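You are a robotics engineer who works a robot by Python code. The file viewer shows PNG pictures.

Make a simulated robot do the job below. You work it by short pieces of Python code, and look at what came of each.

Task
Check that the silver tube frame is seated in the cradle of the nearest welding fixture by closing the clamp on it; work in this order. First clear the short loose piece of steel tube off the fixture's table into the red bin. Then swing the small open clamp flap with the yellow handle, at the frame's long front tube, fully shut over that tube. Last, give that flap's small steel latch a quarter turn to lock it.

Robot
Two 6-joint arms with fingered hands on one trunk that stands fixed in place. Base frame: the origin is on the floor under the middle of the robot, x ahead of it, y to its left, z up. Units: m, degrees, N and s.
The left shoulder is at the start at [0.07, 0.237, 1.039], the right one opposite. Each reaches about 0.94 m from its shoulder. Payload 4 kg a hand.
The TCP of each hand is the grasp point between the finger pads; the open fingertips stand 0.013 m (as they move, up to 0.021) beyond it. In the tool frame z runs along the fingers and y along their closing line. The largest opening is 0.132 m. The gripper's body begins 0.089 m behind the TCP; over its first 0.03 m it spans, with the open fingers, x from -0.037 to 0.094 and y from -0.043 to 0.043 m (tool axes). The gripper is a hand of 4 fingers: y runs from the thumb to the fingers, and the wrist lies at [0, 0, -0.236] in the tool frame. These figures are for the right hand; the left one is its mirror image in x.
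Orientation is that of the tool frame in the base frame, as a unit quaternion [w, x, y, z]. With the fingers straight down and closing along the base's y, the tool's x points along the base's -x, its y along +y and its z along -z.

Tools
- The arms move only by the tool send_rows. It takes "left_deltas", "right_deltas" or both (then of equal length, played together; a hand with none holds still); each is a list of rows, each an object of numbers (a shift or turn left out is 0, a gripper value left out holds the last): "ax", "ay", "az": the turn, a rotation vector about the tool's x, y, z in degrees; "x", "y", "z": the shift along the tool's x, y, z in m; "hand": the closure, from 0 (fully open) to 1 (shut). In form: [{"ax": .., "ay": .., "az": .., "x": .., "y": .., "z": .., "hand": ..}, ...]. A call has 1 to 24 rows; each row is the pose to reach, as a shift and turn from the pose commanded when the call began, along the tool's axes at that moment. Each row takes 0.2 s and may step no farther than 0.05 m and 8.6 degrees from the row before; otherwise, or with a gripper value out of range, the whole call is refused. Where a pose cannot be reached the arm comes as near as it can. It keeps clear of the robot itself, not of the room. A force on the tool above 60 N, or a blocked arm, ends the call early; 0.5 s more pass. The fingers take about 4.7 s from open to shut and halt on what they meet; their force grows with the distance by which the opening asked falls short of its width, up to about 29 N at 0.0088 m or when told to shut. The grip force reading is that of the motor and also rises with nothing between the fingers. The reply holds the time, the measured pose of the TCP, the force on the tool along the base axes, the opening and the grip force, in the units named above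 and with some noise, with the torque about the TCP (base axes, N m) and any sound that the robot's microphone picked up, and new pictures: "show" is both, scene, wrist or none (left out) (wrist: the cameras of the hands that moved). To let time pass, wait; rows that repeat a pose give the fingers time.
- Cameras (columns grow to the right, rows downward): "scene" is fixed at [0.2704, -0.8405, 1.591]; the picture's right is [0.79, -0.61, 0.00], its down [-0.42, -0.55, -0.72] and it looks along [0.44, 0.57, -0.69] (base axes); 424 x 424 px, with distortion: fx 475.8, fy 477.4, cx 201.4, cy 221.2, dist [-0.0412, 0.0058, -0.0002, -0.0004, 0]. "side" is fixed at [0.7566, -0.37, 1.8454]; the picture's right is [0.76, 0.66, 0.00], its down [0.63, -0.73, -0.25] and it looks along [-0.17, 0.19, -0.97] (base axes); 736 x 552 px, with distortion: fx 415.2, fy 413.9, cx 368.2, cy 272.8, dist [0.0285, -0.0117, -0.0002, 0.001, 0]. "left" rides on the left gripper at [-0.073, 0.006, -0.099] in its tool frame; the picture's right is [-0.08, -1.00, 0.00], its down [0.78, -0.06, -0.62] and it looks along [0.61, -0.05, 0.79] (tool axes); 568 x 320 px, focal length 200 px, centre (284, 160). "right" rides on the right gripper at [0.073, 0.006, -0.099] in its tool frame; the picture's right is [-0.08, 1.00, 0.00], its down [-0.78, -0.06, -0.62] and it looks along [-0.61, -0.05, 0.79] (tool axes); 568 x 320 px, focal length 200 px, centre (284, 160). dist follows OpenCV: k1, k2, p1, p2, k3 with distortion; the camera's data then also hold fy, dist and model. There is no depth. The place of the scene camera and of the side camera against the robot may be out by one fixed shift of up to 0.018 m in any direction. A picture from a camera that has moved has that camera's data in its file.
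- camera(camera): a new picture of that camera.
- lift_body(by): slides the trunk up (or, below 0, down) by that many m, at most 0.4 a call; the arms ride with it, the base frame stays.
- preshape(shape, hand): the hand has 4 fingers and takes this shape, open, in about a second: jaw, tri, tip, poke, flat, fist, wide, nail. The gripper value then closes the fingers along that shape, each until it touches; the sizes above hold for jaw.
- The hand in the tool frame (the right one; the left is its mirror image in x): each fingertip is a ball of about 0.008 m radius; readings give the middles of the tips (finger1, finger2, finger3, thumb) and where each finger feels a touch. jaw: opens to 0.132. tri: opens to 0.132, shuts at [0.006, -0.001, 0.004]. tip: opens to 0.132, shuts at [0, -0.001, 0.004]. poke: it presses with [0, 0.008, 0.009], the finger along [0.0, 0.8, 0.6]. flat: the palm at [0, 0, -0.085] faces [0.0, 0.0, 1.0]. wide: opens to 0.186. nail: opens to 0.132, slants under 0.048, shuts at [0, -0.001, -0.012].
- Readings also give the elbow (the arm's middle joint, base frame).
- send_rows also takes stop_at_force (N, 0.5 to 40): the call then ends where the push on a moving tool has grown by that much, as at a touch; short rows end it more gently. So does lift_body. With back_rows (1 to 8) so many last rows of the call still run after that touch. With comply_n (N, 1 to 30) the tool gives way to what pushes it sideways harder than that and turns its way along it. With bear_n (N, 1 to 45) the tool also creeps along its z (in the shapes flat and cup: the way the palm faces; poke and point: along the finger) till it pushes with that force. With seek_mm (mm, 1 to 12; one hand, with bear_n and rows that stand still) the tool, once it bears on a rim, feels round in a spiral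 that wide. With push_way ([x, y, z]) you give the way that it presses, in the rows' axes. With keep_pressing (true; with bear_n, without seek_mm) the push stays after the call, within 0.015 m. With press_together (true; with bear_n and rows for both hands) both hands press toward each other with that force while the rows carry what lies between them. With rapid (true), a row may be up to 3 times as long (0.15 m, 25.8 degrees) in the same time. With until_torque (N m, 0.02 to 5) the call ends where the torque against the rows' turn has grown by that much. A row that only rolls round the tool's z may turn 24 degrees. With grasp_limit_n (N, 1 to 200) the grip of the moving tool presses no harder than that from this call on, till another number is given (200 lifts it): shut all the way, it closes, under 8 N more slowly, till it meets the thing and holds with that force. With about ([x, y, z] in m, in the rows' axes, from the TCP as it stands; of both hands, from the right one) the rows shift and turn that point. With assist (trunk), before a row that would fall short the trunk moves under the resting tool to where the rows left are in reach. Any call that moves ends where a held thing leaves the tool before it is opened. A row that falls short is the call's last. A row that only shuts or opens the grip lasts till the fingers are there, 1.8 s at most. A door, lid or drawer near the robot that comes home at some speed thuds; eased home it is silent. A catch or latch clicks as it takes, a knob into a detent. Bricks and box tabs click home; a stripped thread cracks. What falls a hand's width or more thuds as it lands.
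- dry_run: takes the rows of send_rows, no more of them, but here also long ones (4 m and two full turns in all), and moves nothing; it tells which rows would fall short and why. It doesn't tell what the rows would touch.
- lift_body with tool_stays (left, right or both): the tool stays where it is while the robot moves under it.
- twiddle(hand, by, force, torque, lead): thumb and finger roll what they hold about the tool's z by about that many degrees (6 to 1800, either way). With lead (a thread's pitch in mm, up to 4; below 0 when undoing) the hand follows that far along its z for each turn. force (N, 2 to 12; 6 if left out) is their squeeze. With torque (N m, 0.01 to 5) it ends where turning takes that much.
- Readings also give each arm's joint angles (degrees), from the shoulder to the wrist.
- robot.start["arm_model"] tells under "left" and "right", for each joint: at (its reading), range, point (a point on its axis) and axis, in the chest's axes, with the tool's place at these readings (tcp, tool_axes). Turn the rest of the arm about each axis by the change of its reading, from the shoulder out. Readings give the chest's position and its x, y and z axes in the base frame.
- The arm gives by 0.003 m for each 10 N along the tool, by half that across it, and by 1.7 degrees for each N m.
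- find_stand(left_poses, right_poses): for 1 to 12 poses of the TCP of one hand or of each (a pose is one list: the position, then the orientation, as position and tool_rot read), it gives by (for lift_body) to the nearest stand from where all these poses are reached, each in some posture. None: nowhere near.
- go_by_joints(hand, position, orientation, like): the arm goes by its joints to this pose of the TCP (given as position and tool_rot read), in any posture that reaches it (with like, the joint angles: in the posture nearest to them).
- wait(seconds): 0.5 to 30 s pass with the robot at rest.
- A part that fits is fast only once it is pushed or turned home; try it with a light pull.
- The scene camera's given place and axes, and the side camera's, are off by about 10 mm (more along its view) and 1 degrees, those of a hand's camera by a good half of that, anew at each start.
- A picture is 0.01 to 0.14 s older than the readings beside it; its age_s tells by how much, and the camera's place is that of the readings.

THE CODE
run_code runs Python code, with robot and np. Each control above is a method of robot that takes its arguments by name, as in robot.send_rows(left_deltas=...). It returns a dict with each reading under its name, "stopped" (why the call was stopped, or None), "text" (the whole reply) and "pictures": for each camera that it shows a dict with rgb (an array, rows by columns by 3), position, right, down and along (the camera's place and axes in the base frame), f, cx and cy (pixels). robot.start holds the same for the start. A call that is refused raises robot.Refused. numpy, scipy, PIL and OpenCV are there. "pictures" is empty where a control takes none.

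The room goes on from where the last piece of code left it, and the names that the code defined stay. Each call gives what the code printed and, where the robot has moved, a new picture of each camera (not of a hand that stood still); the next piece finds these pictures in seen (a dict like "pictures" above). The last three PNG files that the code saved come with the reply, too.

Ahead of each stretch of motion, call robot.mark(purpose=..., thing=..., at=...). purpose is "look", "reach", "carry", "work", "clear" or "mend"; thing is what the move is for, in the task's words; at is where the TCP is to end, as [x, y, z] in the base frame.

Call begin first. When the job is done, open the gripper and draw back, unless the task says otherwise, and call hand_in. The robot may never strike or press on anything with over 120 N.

Request:
begin()

```text
The code runs in /workdir/runs/start0.
time_s: 0.0
left_position: [0.6661, -0.0372, 1.0471]
left_tool_rot: [-0.002, 0.0, 1.0, 0.001]
left_contact_force: [-0.6, -0.4, -1.1]
left_torque: [0.02, -0.01, -0.01]
left_grip_width: 0.1317
left_grip_force: 0.0
left_shape: jaw
left_fingertips: [[-0.023, 0.0741, 0.0057], [0.0006, 0.0741, 0.0047], [0.0231, 0.0735, 0.0056], [-0.0001, -0.076, 0.004]]
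left_joint angles: [111.1, -23.0, 0.0, 2.3, 8.7, -111.8, 114.9]
left_elbow: [0.3656, 0.0979, 1.1856]
right_position: [0.2208, -0.3434, 1.0729]
right_tool_rot: [0.0, 0.0, 1.0, 0.0]
right_contact_force: [-0.6, 0.2, 0.3]
right_torque: [-0.02, -0.02, 0.01]
right_grip_width: 0.1318
right_grip_force: 0.0
right_shape: jaw
right_fingertips: [[0.0233, 0.0744, 0.0054], [-0.0003, 0.0738, 0.0048], [-0.0226, 0.0739, 0.0052], [0.0008, -0.0746, 0.0043]]
right_joint angles: [43.7, 131.2, 0.0, 134.8, -33.5, 98.9, 122.5]
right_elbow: [-0.0693, -0.5065, 1.2322]
trunk travel left (down, up): [-0.521, 0.419]
chest position: [0.0001, 0.0003, 1.0388]
chest axes: [[1.0, -0.0001, -0.0003], [0.0001, 1.0, 0.0001], [0.0003, -0.0001, 1.0]]
at 0 s; pictures: scene, right, left, side
```

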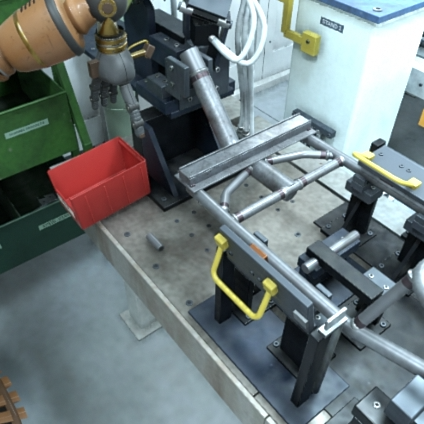

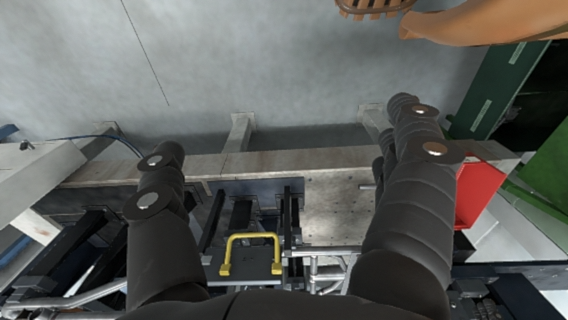

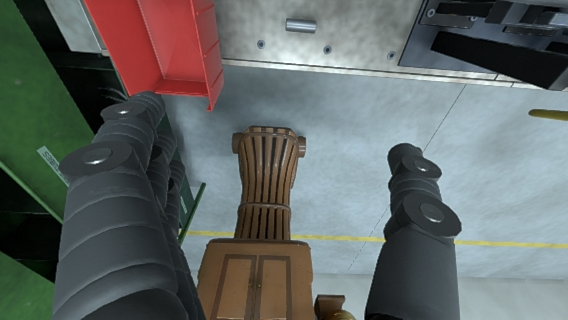

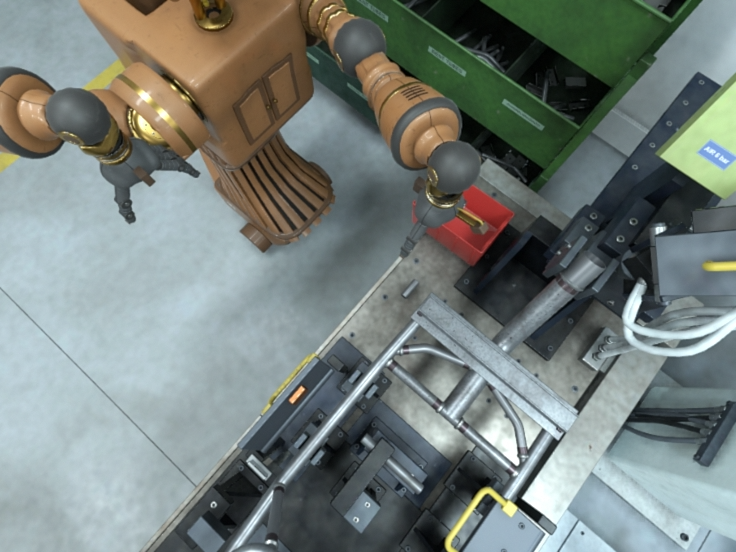

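```python
import cv2, json
from PIL import Image
P=robot.start['pictures']
for k,v in P.items():
    print(k,{a:(b if a!='rgb' else b.shape) for a,b in v.items()})
print({k:v for k,v in robot.start.items() if k not in('pictures','text')})
def crop(p,box,s,name):
    im=Image.fromarray(p['rgb']).crop(box); im=im.resize((im.width*s,im.height*s),Image.BICUBIC); im.save(name)
crop(P['scene'],(130,170,370,370),5,'a.png')
crop(P['side'],(200,260,460,500),5,'b.png')
crop(P['right'],(180,150,400,320),5,'c.png')
```

```text
scene {'position': array([ 0.2704, -0.8405,  1.591 ]), 'right': array([ 0.7908, -0.612 ,  0.    ]), 'down': array([-0.4232, -0.5469, -0.7224]), 'along': array([ 0.4421,  0.5713, -0.6915]), 'f': 475.8, 'cx': 201.4, 'cy': 221.2, 'fy': 477.4, 'dist': array([-0.0412,  0.0058, -0.0002, -0.0004,  0.    ]), 'model': 'radial', 'age_s': 0.046, 'rgb': (424, 424, 3)}
right {'position': array([ 0.1463, -0.3351,  1.1718]), 'right': array([7.79e-02, 9.97e-01, 4.00e-04]), 'down': array([ 0.7854, -0.0616,  0.6158]), 'along': array([ 0.614 , -0.0477, -0.7878]), 'f': 199.5, 'cx': 284.0, 'cy': 160.0, 'age_s': 0.047, 'rgb': (320, 568, 3)}
left {'position': array([ 0.7393, -0.0322,  1.1462]), 'right': array([ 0.0774, -0.997 , -0.    ]), 'down': array([-0.7833, -0.0608,  0.6187]), 'along': array([-0.6169, -0.0479, -0.7856]), 'f': 199.5, 'cx': 284.0, 'cy': 160.0, 'age_s': 0.047, 'rgb': (320, 568, 3)}
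side {'position': array([ 0.7566, -0.37  ,  1.8454]), 'right': array([0.7551, 0.6556, 0.    ]), 'down': array([ 0.6341, -0.7303, -0.2541]), 'along': array([-0.1666,  0.1918, -0.9672]), 'f': 415.2, 'cx': 368.2, 'cy': 272.8, 'fy': 413.9, 'dist': array([ 0.0285, -0.0117, -0.0002,  0.001 ,  0.    ]), 'model': 'radial', 'age_s': 0.046, 'rgb': (552, 736, 3)}
{'stopped': None, 'time_s': 0.0, 'left_position': [0.6661, -0.0372, 1.0471], 'left_tool_rot': [-0.002, 0.0, 1.0, 0.001], 'left_contact_force': [-0.6, -0.4, -1.1], 'left_torque': [0.02, -0.01, -0.01], 'left_grip_width': 0.1317, 'left_grip_force': 0.0, 'left_shape': 'jaw', 'left_fingertips': [[-0.023, 0.0741, 0.0057], [0.0006, 0.0741, 0.0047], [0.0231, 0.0735, 0.0056], [-0.0001, -0.076, 0.004]], 'left_joint angles': [111.1, -23.0, 0.0, 2.3, 8.7, -111.8, 114.9], 'left_elbow': [0.3656, 0.0979, 1.1856], 'right_position': [0.2208, -0.3434, 1.0729], 'right_tool_rot': [0.0, 0.0, 1.0, 0.0], 'right_contact_force': [-0.6, 0.2, 0.3], 'right_torque': [-0.02, -0.02, 0.01], 'right_grip_width': 0.1318, 'right_grip_force': 0.0, 'right_shape': 'jaw', 'right_fingertips': [[0.0233, 0.0744, 0.0054], [-0.0003, 0.0738, 0.0048], [-0.0226, 0.0739, 0.0052], [0.0008, -0.0746, 0.0043]], 'right_joint angles': [43.7, 131.2, 0.0, 134.8, -33.5, 98.9, 122.5], 'right_elbow': [-0.0693, -0.5065, 1.2322], 'trunk travel left (down, up)': [-0.521, 0.419], 'chest position': [0.0001, 0.0003, 1.0388], 'chest axes': [[1.0, -0.0001, -0.0003], [0.0001, 1.0, 0.0001], [0.0003, -0.0001, 1.0]], 'arm_model': {'left': {'at': [111.11, -23.04, 0.0, 2.29, 8.72, -111.81, 114.86], 'range': [[-66.0, 170.0], [-23.0, 147.0], [0.0, 0.0], [2.0, 144.0], [-164.0, 164.0], [-115.0, 115.0], [-172.0, 172.0]], 'point': [[0.0697, 0.1639, 0.0003], [0.0697, 0.2368, 0.0002], [0.162, 0.1948, 0.0359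], [0.3661, 0.0966, 0.1483], [0.4706, 0.0534, 0.1599], [0.6665, -0.0375, 0.2455], [0.6664, -0.0374, 0.1905]], 'axis': [[0.0, -1.0, 0.0001], [-0.3604, 0.0001, 0.9328], [0.0, 0.0, 0.0], [-0.365, -0.9203, -0.1409], [-0.8433, 0.391, -0.3687], [-0.4206, -0.9072, 0.0], [0.0028, -0.0013, 1.0]], 'slides': [False, False, False, False, False, False, False], 'tcp': [0.6658, -0.0372, 0.0092], 'tool_axes': [[-1.0, 0.0002, 0.0028], [0.0002, 1.0, 0.0013], [-0.0028, 0.0013, -1.0]]}, 'right': {'at': [43.65, 131.16, 0.0, 134.78, -33.46, 98.88, 122.47], 'range': [[-66.0, 170.0], [-23.0, 147.0], [0.0, 0.0], [2.0, 144.0], [-164.0, 164.0], [-115.0, 115.0], [-172.0, 172.0]], 'point': [[0.0697, -0.1637, 0.0003], [0.0697, -0.2366, 0.0003], [0.0208, -0.3176, 0.0515], [-0.0706, -0.5064, 0.1925], [0.0264, -0.4651, 0.2352], [0.22, -0.342, 0.2712], [0.2201, -0.342, 0.2162]], 'axis': [[0.0, -1.0, 0.0001], [-0.7233, -0.0001, -0.6905], [0.0, 0.0, 0.0], [-0.5198, 0.6583, 0.5445], [0.8336, 0.5303, 0.1547], [-0.5367, 0.8438, -0.0003], [0.0004, 0.0, -1.0]], 'slides': [False, False, False, False, False, False, False], 'tcp': [0.2201, -0.342, 0.0348], 'tool_axes': [[-1.0, 0.0001, -0.0004], [0.0001, 1.0, 0.0], [0.0004, 0.0, -1.0]]}}}
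at 0 s; pictures: a.png, b.png, c.png
```

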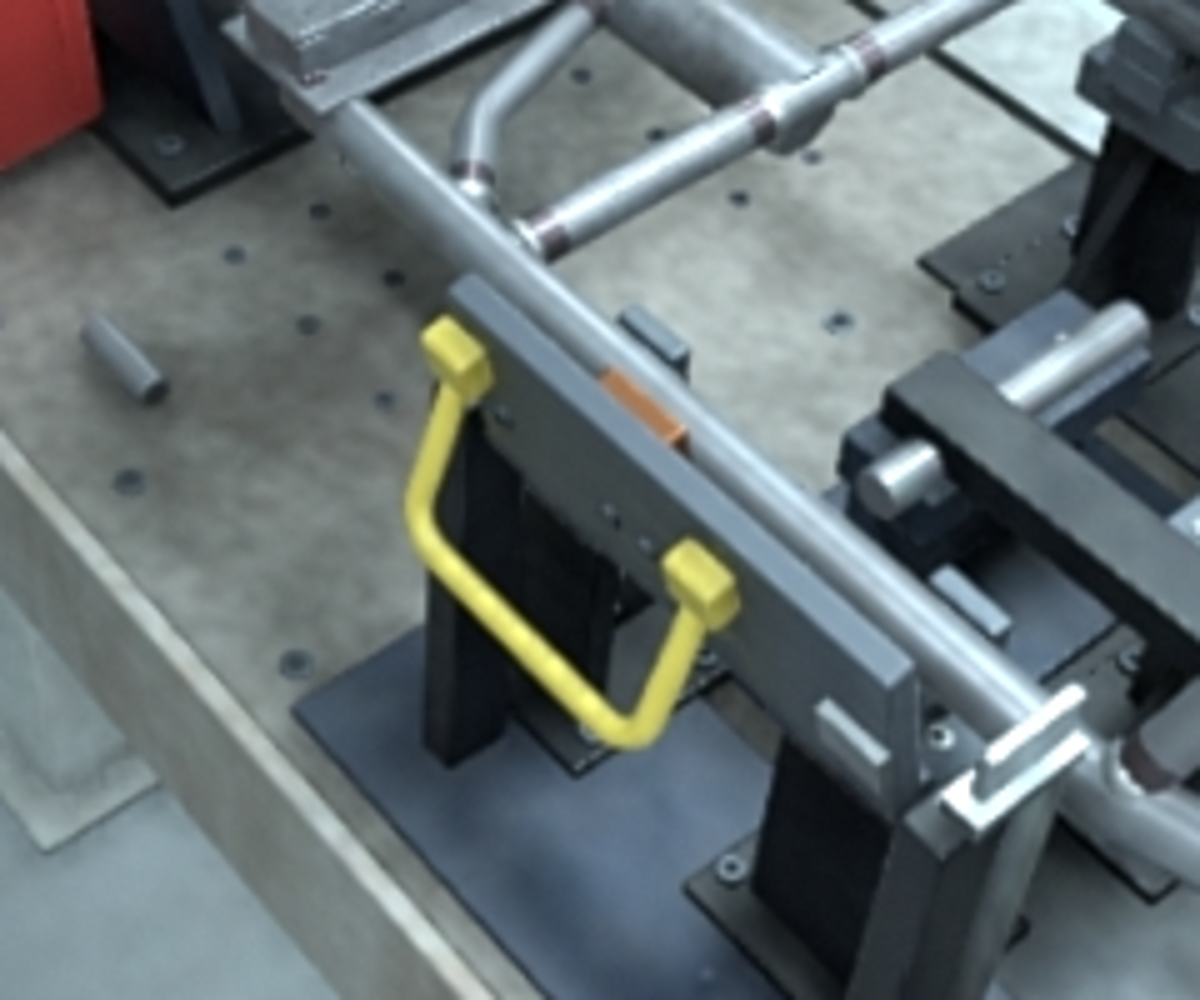

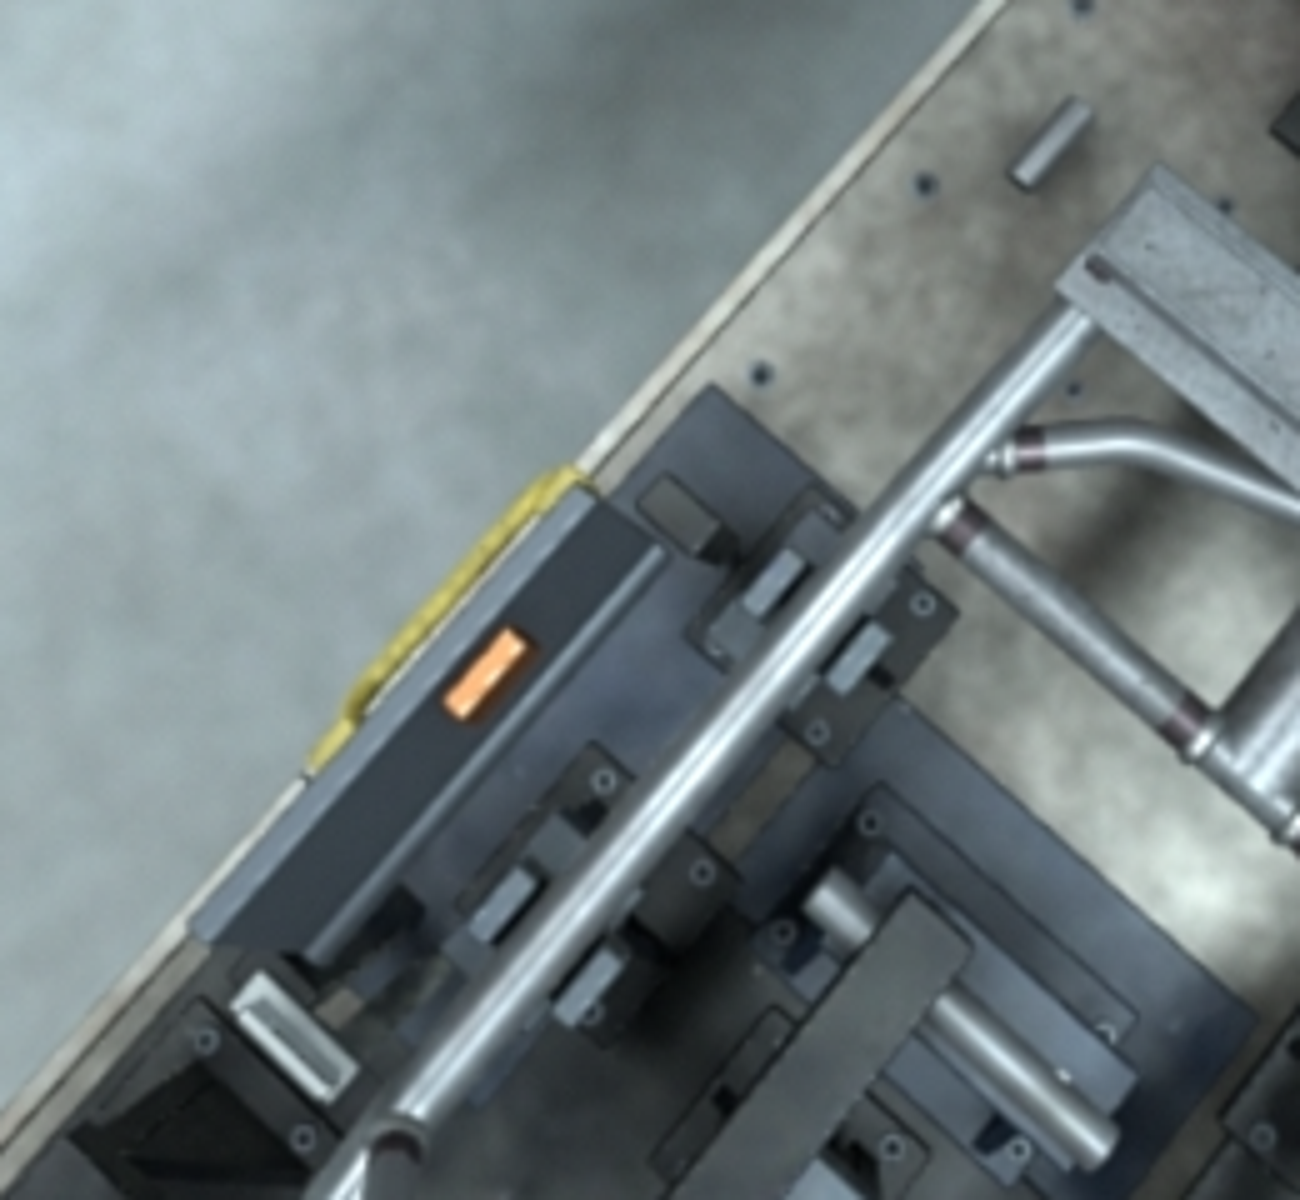

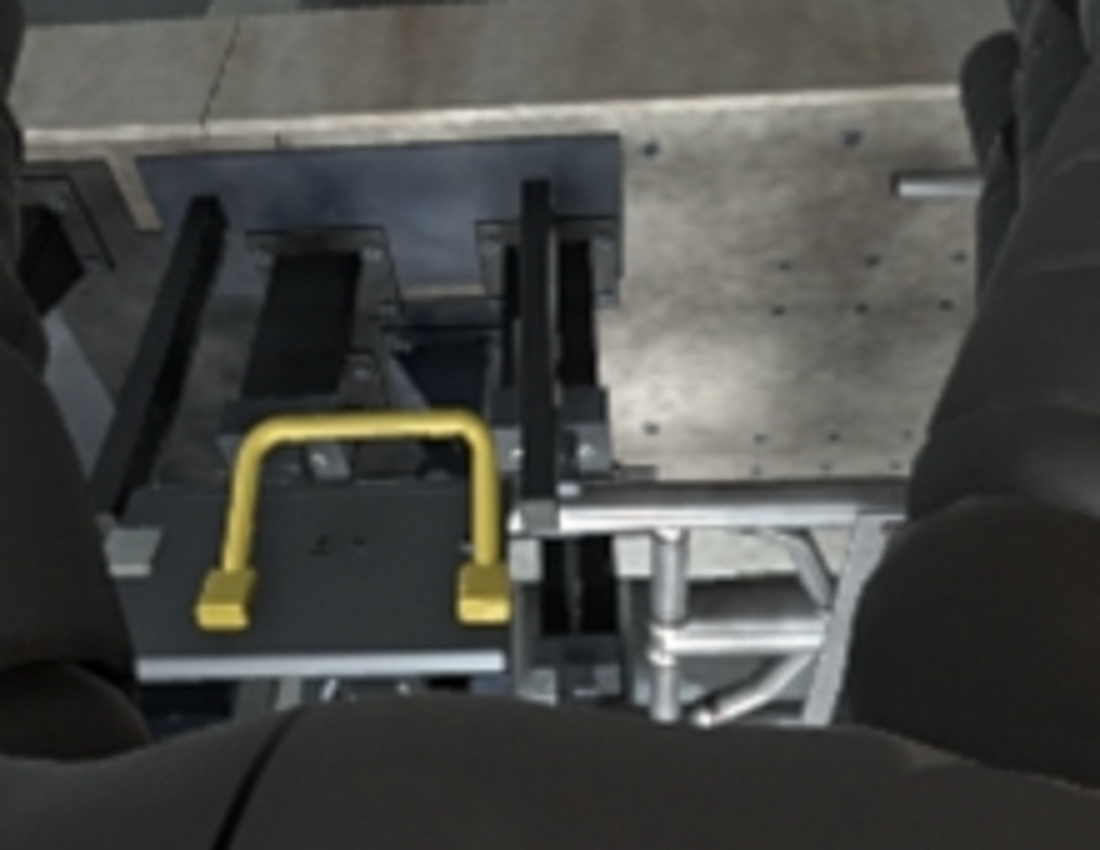

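```python
def avg(cam,n=8):
    ps=[robot.camera(camera=cam)['pictures'][cam] for i in range(n)]
    p=dict(ps[-1]); p['rgb']=np.clip(np.mean([q['rgb'].astype(float) for q in ps],0),0,255).astype(np.uint8)
    for k in('position','right','down','along'): p[k]=np.mean([q[k] for q in ps],0)
    return p
A={c:avg(c) for c in('scene','side','left','right')}
from PIL import ImageDraw
def crop(p,box,s,name,g=1.0,marks=None,step=10):
    a=(255*(p['rgb']/255.)**g).astype(np.uint8)
    im=Image.fromarray(a).crop(box); im=im.resize((im.width*s,im.height*s),Image.LANCZOS)
    d=ImageDraw.Draw(im)
    for x in range((box[0]+step-1)//step*step,box[2],step):
        X=(x-box[0]+.5)*s; d.line([(X,0),(X,8)],fill=(255,0,0)); d.text((X+2,8),str(x),fill=(255,255,0))
    for y in range((box[1]+step-1)//step*step,box[3],step):
        Y=(y-box[1]+.5)*s; d.line([(0,Y),(8,Y)],fill=(255,0,0)); d.text((10,Y-4),str(y),fill=(255,255,0))
    if marks is not None:
        for m in marks:
            X=(m[0]-box[0]+.5)*s;Y=(m[1]-box[1]+.5)*s
            d.ellipse([X-3,Y-3,X+3,Y+3],outline=(255,0,255))
    im.save(name)
def K(p): return np.array([[p['f'],0,p['cx']],[0,p.get('fy',p['f']),p['cy']],[0,0,1.]])
def Rm(p): return np.array([p['right'],p['down'],p['along']])
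def ray(p,uv):
    n=cv2.undistortPoints(np.array([[uv]],float),K(p),np.array(p.get('dist',np.zeros(5)),float))[0,0]
    d=Rm(p).T@np.array([n[0],n[1],1.]); return np.array(p['position']),d/np.linalg.norm(d)
def proj(p,X):
    X=np.atleast_2d(np.array(X,float)); c=(X-p['position'])@Rm(p).T
    return cv2.projectPoints(c,np.zeros(3),np.zeros(3),K(p),np.array(p.get('dist',np.zeros(5)),float))[0][:,0]
def tri(obs):
    M=np.zeros((3,3));b=np.zeros(3);rs=[ray(p,uv) for p,uv in obs]
    for o,d in rs:
        Q=np.eye(3)-np.outer(d,d);M+=Q;b+=Q@o
    X=np.linalg.solve(M,b)
    return X.round(4),[round(float(np.linalg.norm(np.cross(X-o,d))),4) for o,d in rs]
def onz(p,uv,z):
    o,d=ray(p,uv);return o+d*(z-o[2])/d[2]
crop(A['scene'],(30,110,230,310),6,'a.png',.8)
crop(A['side'],(330,170,530,370),6,'b.png',.8)
crop(A['left'],(80,0,568,140),3,'c.png',.8,step=20)
```

```text
at 0 s; pictures: a.png, b.png, c.png
```

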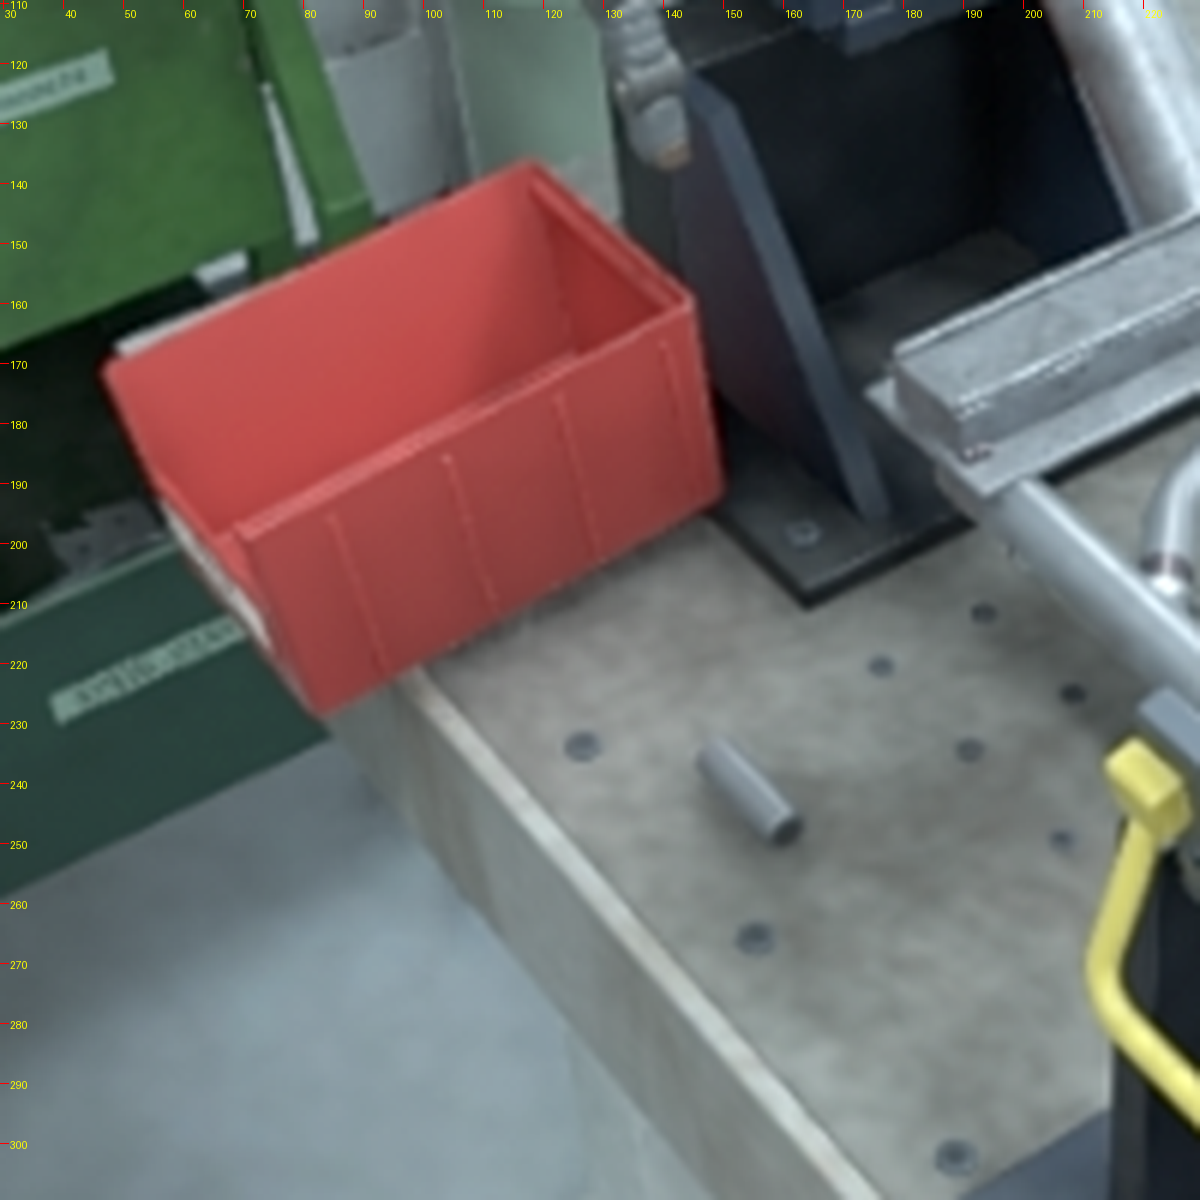

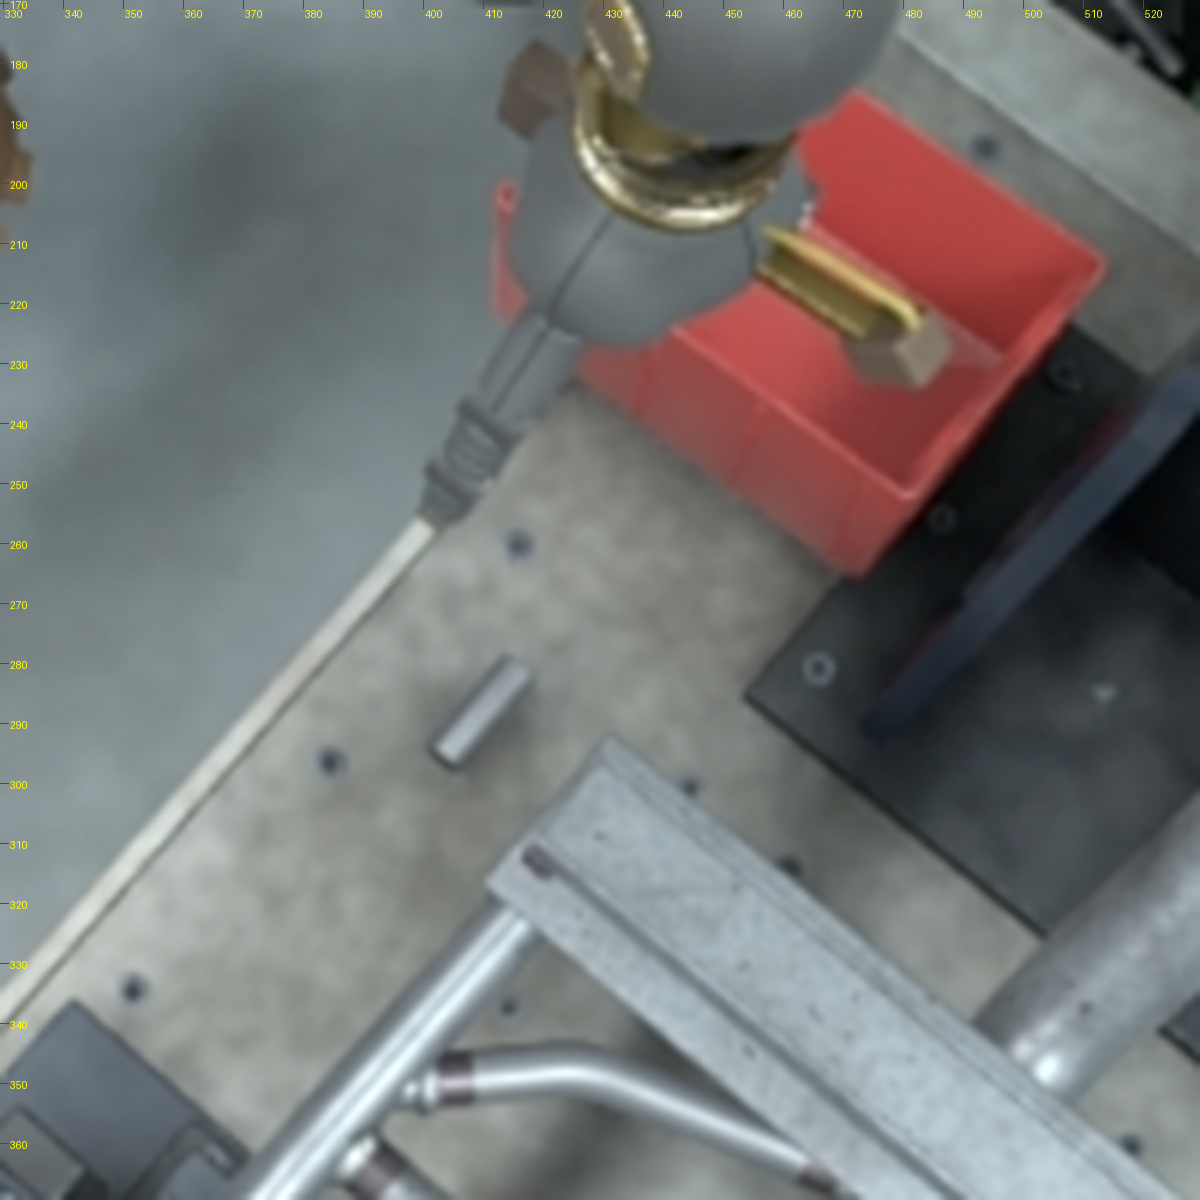

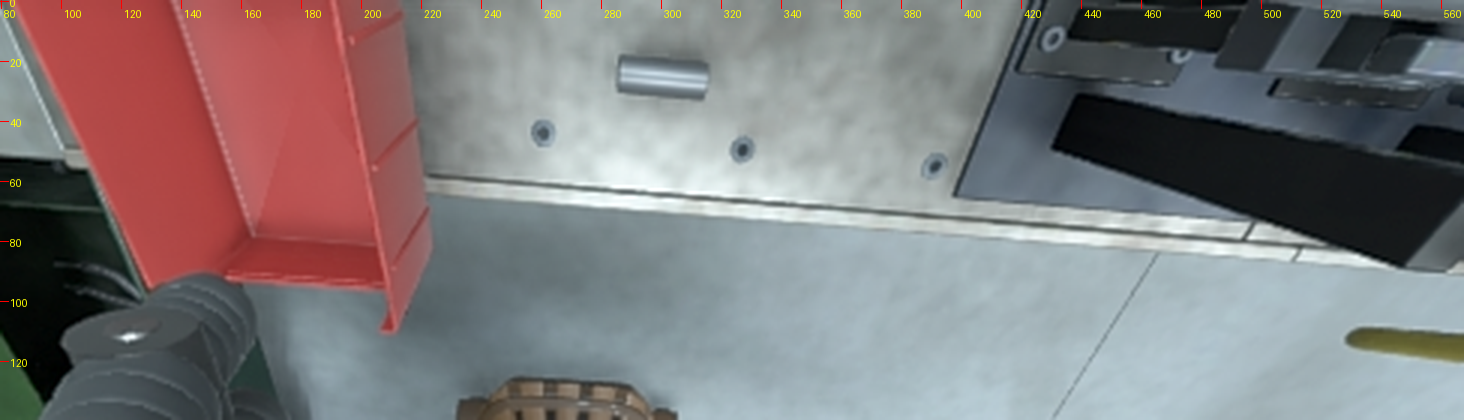

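```python
crop(A['scene'],(200,215,360,355),8,'a.png',.7)
crop(A['side'],(220,340,370,500),8,'b.png',.7)
crop(A['right'],(190,160,390,300),7,'c.png',.7)
```

```text
at 0 s; pictures: a.png, b.png, c.png
```

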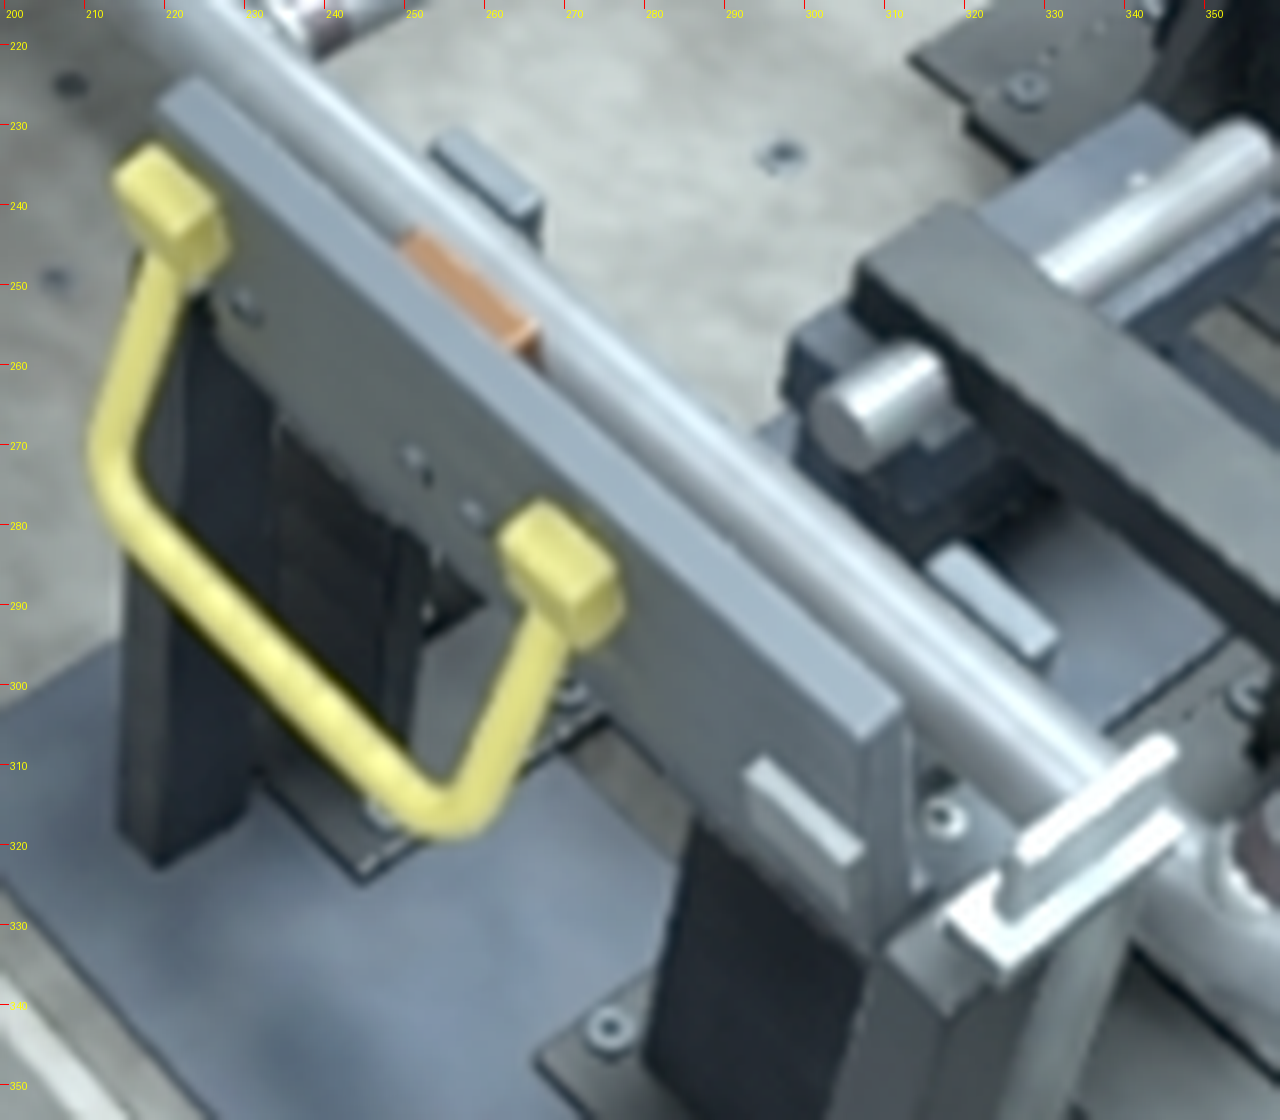

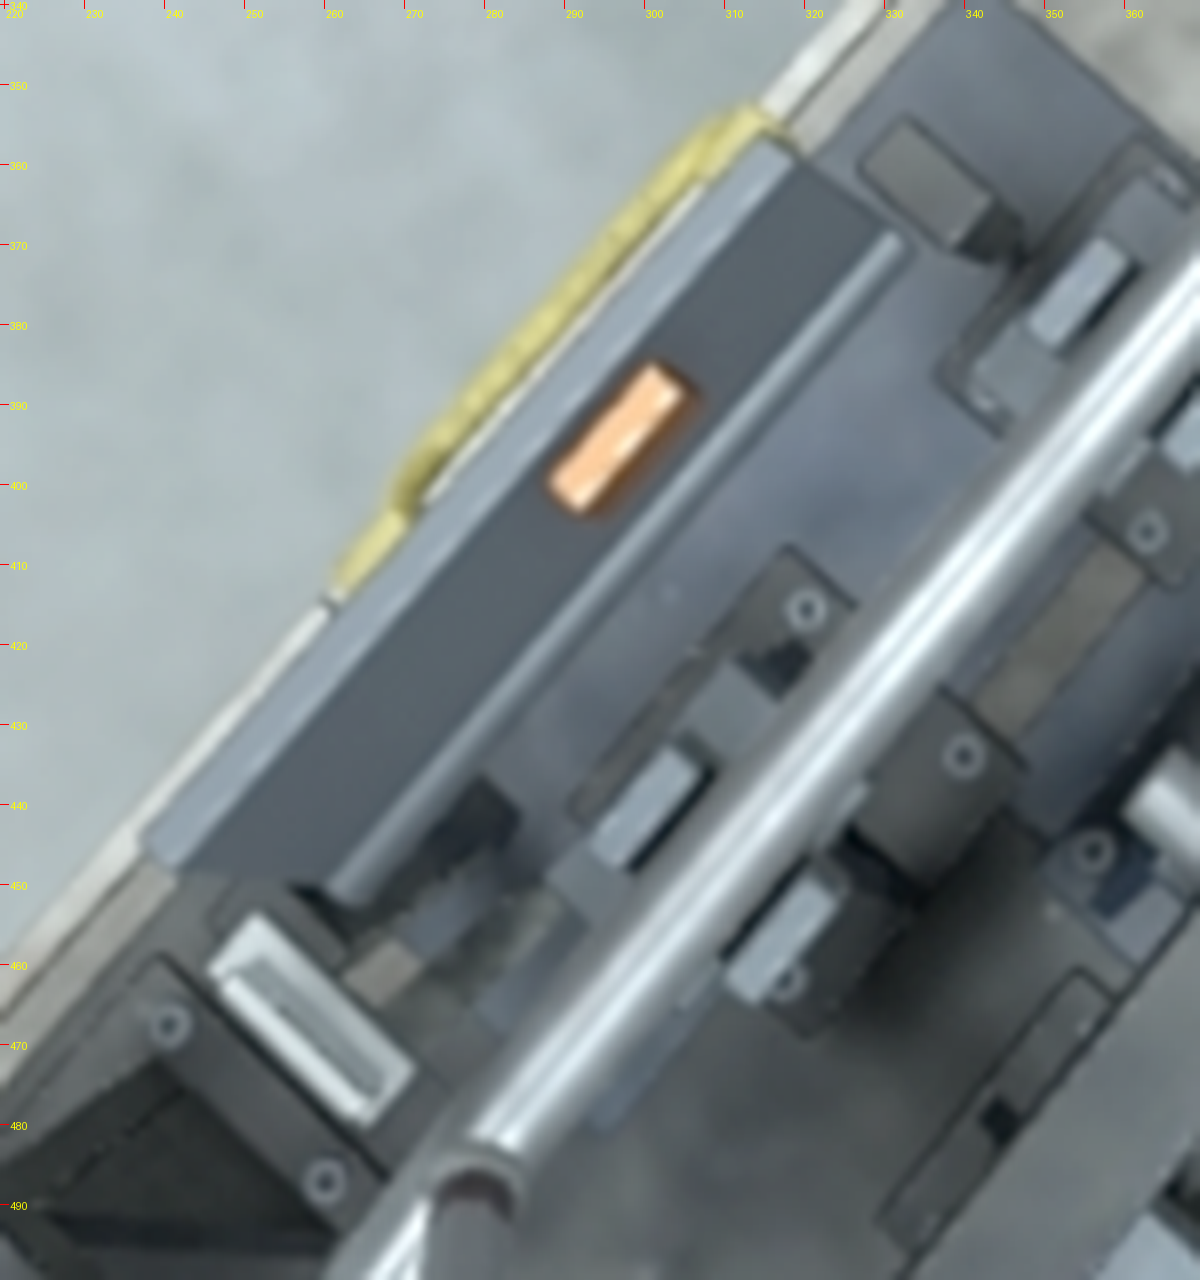

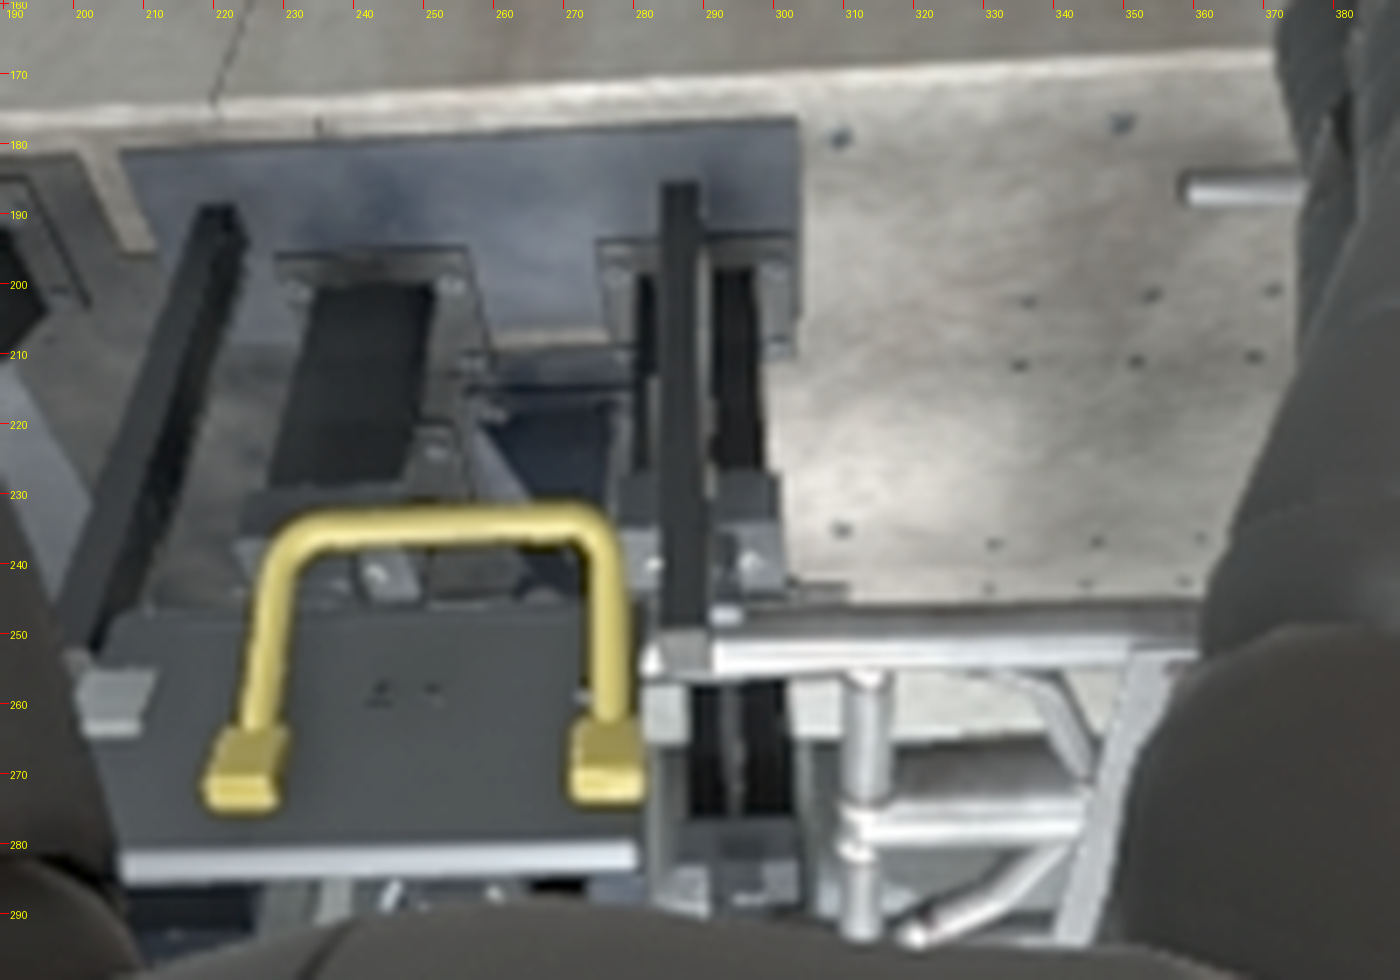

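```python
from scipy.spatial.transform import Rotation as Rot
from scipy.optimize import least_squares
np.set_printoptions(precision=4,suppress=True,linewidth=150)
V=dict(A); CAM={k:k for k in A}
OBS={
'h1':dict(scene=(126.5,233.8),side=(416,260.3),left=(260.5,43.5)),
'h2':dict(scene=(155.5,265.8),side=(384.5,296.5),left=(326.8,49.2),right=(349.9,177.2)),
'h3':dict(scene=(188.8,302.3),side=(351.7,334.5),left=(390.8,54.8),right=(309.5,179.2)),
'tube':dict(scene=(154.5,241.3),side=(409.8,288.2),left=(300.5,25.2)),
'bin_mp':dict(scene=(144.8,159.2),side=(481.2,252.3)),
'bin_pp':dict(scene=(117.8,135.8),side=(513.8,213.2)),
'bin_pm':dict(scene=(46.7,171.2),side=(472.3,184.5)),
'bin_mm':dict(scene=(70,198.3),side=(413.3,200.3),left=(209.5,109.8)),
'bolt':dict(scene=(163.3,198.2),side=(465.8,280.8)),
'fr1':dict(scene=(173.8,174.8),side=(431.2,292)),
'fr2':dict(scene=(193.7,192.3),side=(410.5,316.5)),
'blue':dict(scene=(188.2,311.5),side=(341.8,336.2),left=(397.8,64.8),right=(303.4,176.4)),
'fl_pf':dict(scene=(219.3,227),side=(315.1,356.8),right=(280.4,279.9)),
'fl_pb':dict(scene=(224.3,224.1),side=(319.1,359.5),right=(280.4,283.5)),
'fl_mf':dict(scene=(307.3,306.8),side=(237,444.8)),
'fl_mb':dict(scene=(312.4,302.8),side=(241.4,448.3)),
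'la_mp':dict(scene=(317.8,328.5),side=(251.5,453.5)),
'la_mm':dict(scene=(325.1,335.5),side=(245.5,460.5)),
'la_pm':dict(scene=(347.8,317.8),side=(265.1,480.1)),
'bolt2':dict(scene=(275.7,342.9),right=(231.8,201)),
'bolt3':dict(side=(320.2,415.6),right=(254.2,200.3),scene=(270.3,300.7)),
'cu1':dict(scene=(251.8,243),side=(304.8,388.5)),
'cu2':dict(scene=(266.6,254.8),side=(292,403.5)),
}
KNOWN={}
def corr(p,x):
    q=dict(p);R=Rm(p);U,_,Vt=np.linalg.svd(R);R=U@Vt
    q['position']=np.array(p['position'])+R.T@x[:3]
    R2=Rot.from_rotvec(x[3:6]).as_matrix()@R
    q['right'],q['down'],q['along']=R2
    return q
cams=['scene','side','left','right']
def ba(verbose=True):
    global C,PT,CX,SH
    names=list(OBS)
    x0=np.concatenate([np.zeros(27)]+[KNOWN[n][0] if n in KNOWN else tri([(V[c],uv) for c,uv in OBS[n].items()])[0] for n in names])
    def mk(x):
        C={}
        for v in V:
            i=cams.index(CAM[v]);C[v]=corr(V[v],x[6*i:6*i+6])
            if i<2:C[v]['position']=C[v]['position']+x[24:27]
        return C
    def res(x):
        C=mk(x);r=[]
        for i in range(4):
            s=1 if i<2 else .55
            r+=list(x[6*i:6*i+3]/(np.array([.006,.006,.01])*s))+list(x[6*i+3:6*i+6]/(np.radians(.6)*s))
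        r+=list(x[24:27]/.008)
        for j,n in enumerate(names):
            X=x[27+3*j:30+3*j]
            for c,uv in OBS[n].items(): r+=list((proj(C[c],X)[0]-uv)/.6)
            if n in KNOWN: r+=list((X-KNOWN[n][0])/KNOWN[n][1])
        return np.array(r)
    s=least_squares(res,x0,loss='soft_l1',f_scale=2);x=s.x;C=mk(x);CX={c:x[6*i:6*i+6] for i,c in enumerate(cams)};SH=x[24:27]
    cov=np.linalg.inv(s.jac.T@s.jac);sd=np.sqrt(np.diag(cov))
    PT={n:x[27+3*j:30+3*j] for j,n in enumerate(names)}
    for c in cams: print(c,CX[c][:3],np.degrees(CX[c][3:]))
    print('shift',SH)
    if verbose:
        for j,n in enumerate(names): print(n,PT[n],sd[27+3*j:30+3*j],[round(float(np.linalg.norm(proj(C[c],PT[n])[0]-uv)),1) for c,uv in OBS[n].items()])
ba()
def fix(p,cam):
    q=corr(p,CX[cam])
    if cam in('scene','side'): q['position']=q['position']+SH
    return q
def RQ(q): return Rot.from_quat([q[1],q[2],q[3],q[0]])
def tips(r,h): return np.array(r[h+'_position'])+RQ(r[h+'_tool_rot']).apply(r[h+'_fingertips'])
s=robot.start
crop(C['scene'],(80,60,160,150),10,'a.png',.7,proj(C['scene'],tips(s,'left')))
crop(C['side'],(100,140,220,240),9,'b.png',.7,proj(C['side'],tips(s,'right')))
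crop(C['side'],(380,220,440,280),12,'c.png',.7,proj(C['side'],tips(s,'left')))
```

```text
scene [-0.0058  0.0074 -0.021 ] [ 0.274  -0.2509 -0.6914]
side [0.014  0.0016 0.0038] [ 0.0256 -1.0029 -0.4256]
left [-0.0008  0.0018  0.0043] [ 0.2307  0.2465 -0.2108]
right [-0.001  0.003  0.003] [ 0.3815 -0.3579  0.6591]
shift [-0.0026  0.0034 -0.0048]
h1 [0.6605 0.0143 0.6473] [0.0045 0.0042 0.0077] [0.2, 0.1, 0.2]
h2 [ 0.6594 -0.1319  0.6453] [0.0044 0.0037 0.0067] [0.2, 0.1, 0.1, 0.3]
h3 [ 0.6585 -0.278   0.6441] [0.0044 0.0038 0.0065] [0.7, 0.1, 0.1, 0.8]
tube [ 0.7004 -0.0674  0.6579] [0.0045 0.0038 0.0071] [0.2, 0.0, 0.1]
bin_mp [0.7905 0.0949 0.7973] [0.005  0.0053 0.0073] [0.3, 0.3]
bin_pp [0.7911 0.2405 0.7986] [0.0053 0.0068 0.0083] [0.2, 0.2]
bin_pm [0.6018 0.3537 0.6887] [0.0092 0.014  0.0103] [3.8, 20.3]
bin_mm [0.5582 0.1032 0.775 ] [0.0044 0.0046 0.0066] [0.5, 0.7, 0.1]
bolt [0.8118 0.0501 0.672 ] [0.0053 0.0052 0.0083] [0.6, 0.6]
fr1 [ 0.757  -0.0959  0.8767] [0.0047 0.004  0.0059] [0.2, 0.2]
fr2 [ 0.757  -0.1732  0.8729] [0.0047 0.0038 0.0057] [0.6, 0.6]
blue [ 0.64   -0.3004  0.6475] [0.0044 0.0039 0.0065] [0.9, 0.3, 0.2, 0.8]
fl_pf [ 0.6609 -0.3803  0.9788] [0.0045 0.0037 0.0045] [0.3, 0.9, 0.8]
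fl_pb [ 0.6716 -0.3807  0.9815] [0.0046 0.0037 0.0046] [0.6, 0.0, 0.8]
fl_mf [ 0.658  -0.6014  0.9735] [0.0049 0.005  0.0054] [0.2, 0.2]
fl_mb [ 0.6694 -0.6009  0.9738] [0.005  0.005  0.0054] [0.2, 0.3]
la_mp [ 0.6845 -0.6147  0.9026] [0.005  0.0051 0.0059] [0.2, 0.3]
la_mm [ 0.6841 -0.6318  0.9023] [0.0051 0.0053 0.0059] [0.0, 0.0]
la_pm [ 0.741  -0.6328  0.9029] [0.0054 0.0053 0.006 ] [0.4, 0.4]
bolt2 [ 0.6793 -0.5393  0.7625] [0.0055 0.0051 0.0093] [1.3, 10.7]
bolt3 [ 0.7314 -0.472   0.7842] [0.0052 0.0046 0.0078] [5.8, 25.5, 2.5]
cu1 [ 0.6863 -0.4415  0.9697] [0.0047 0.0041 0.005 ] [0.2, 0.2]
cu2 [ 0.6866 -0.479   0.9703] [0.0048 0.0042 0.0051] [0.1, 0.1]
at 0 s; pictures: a.png, b.png, c.png
```

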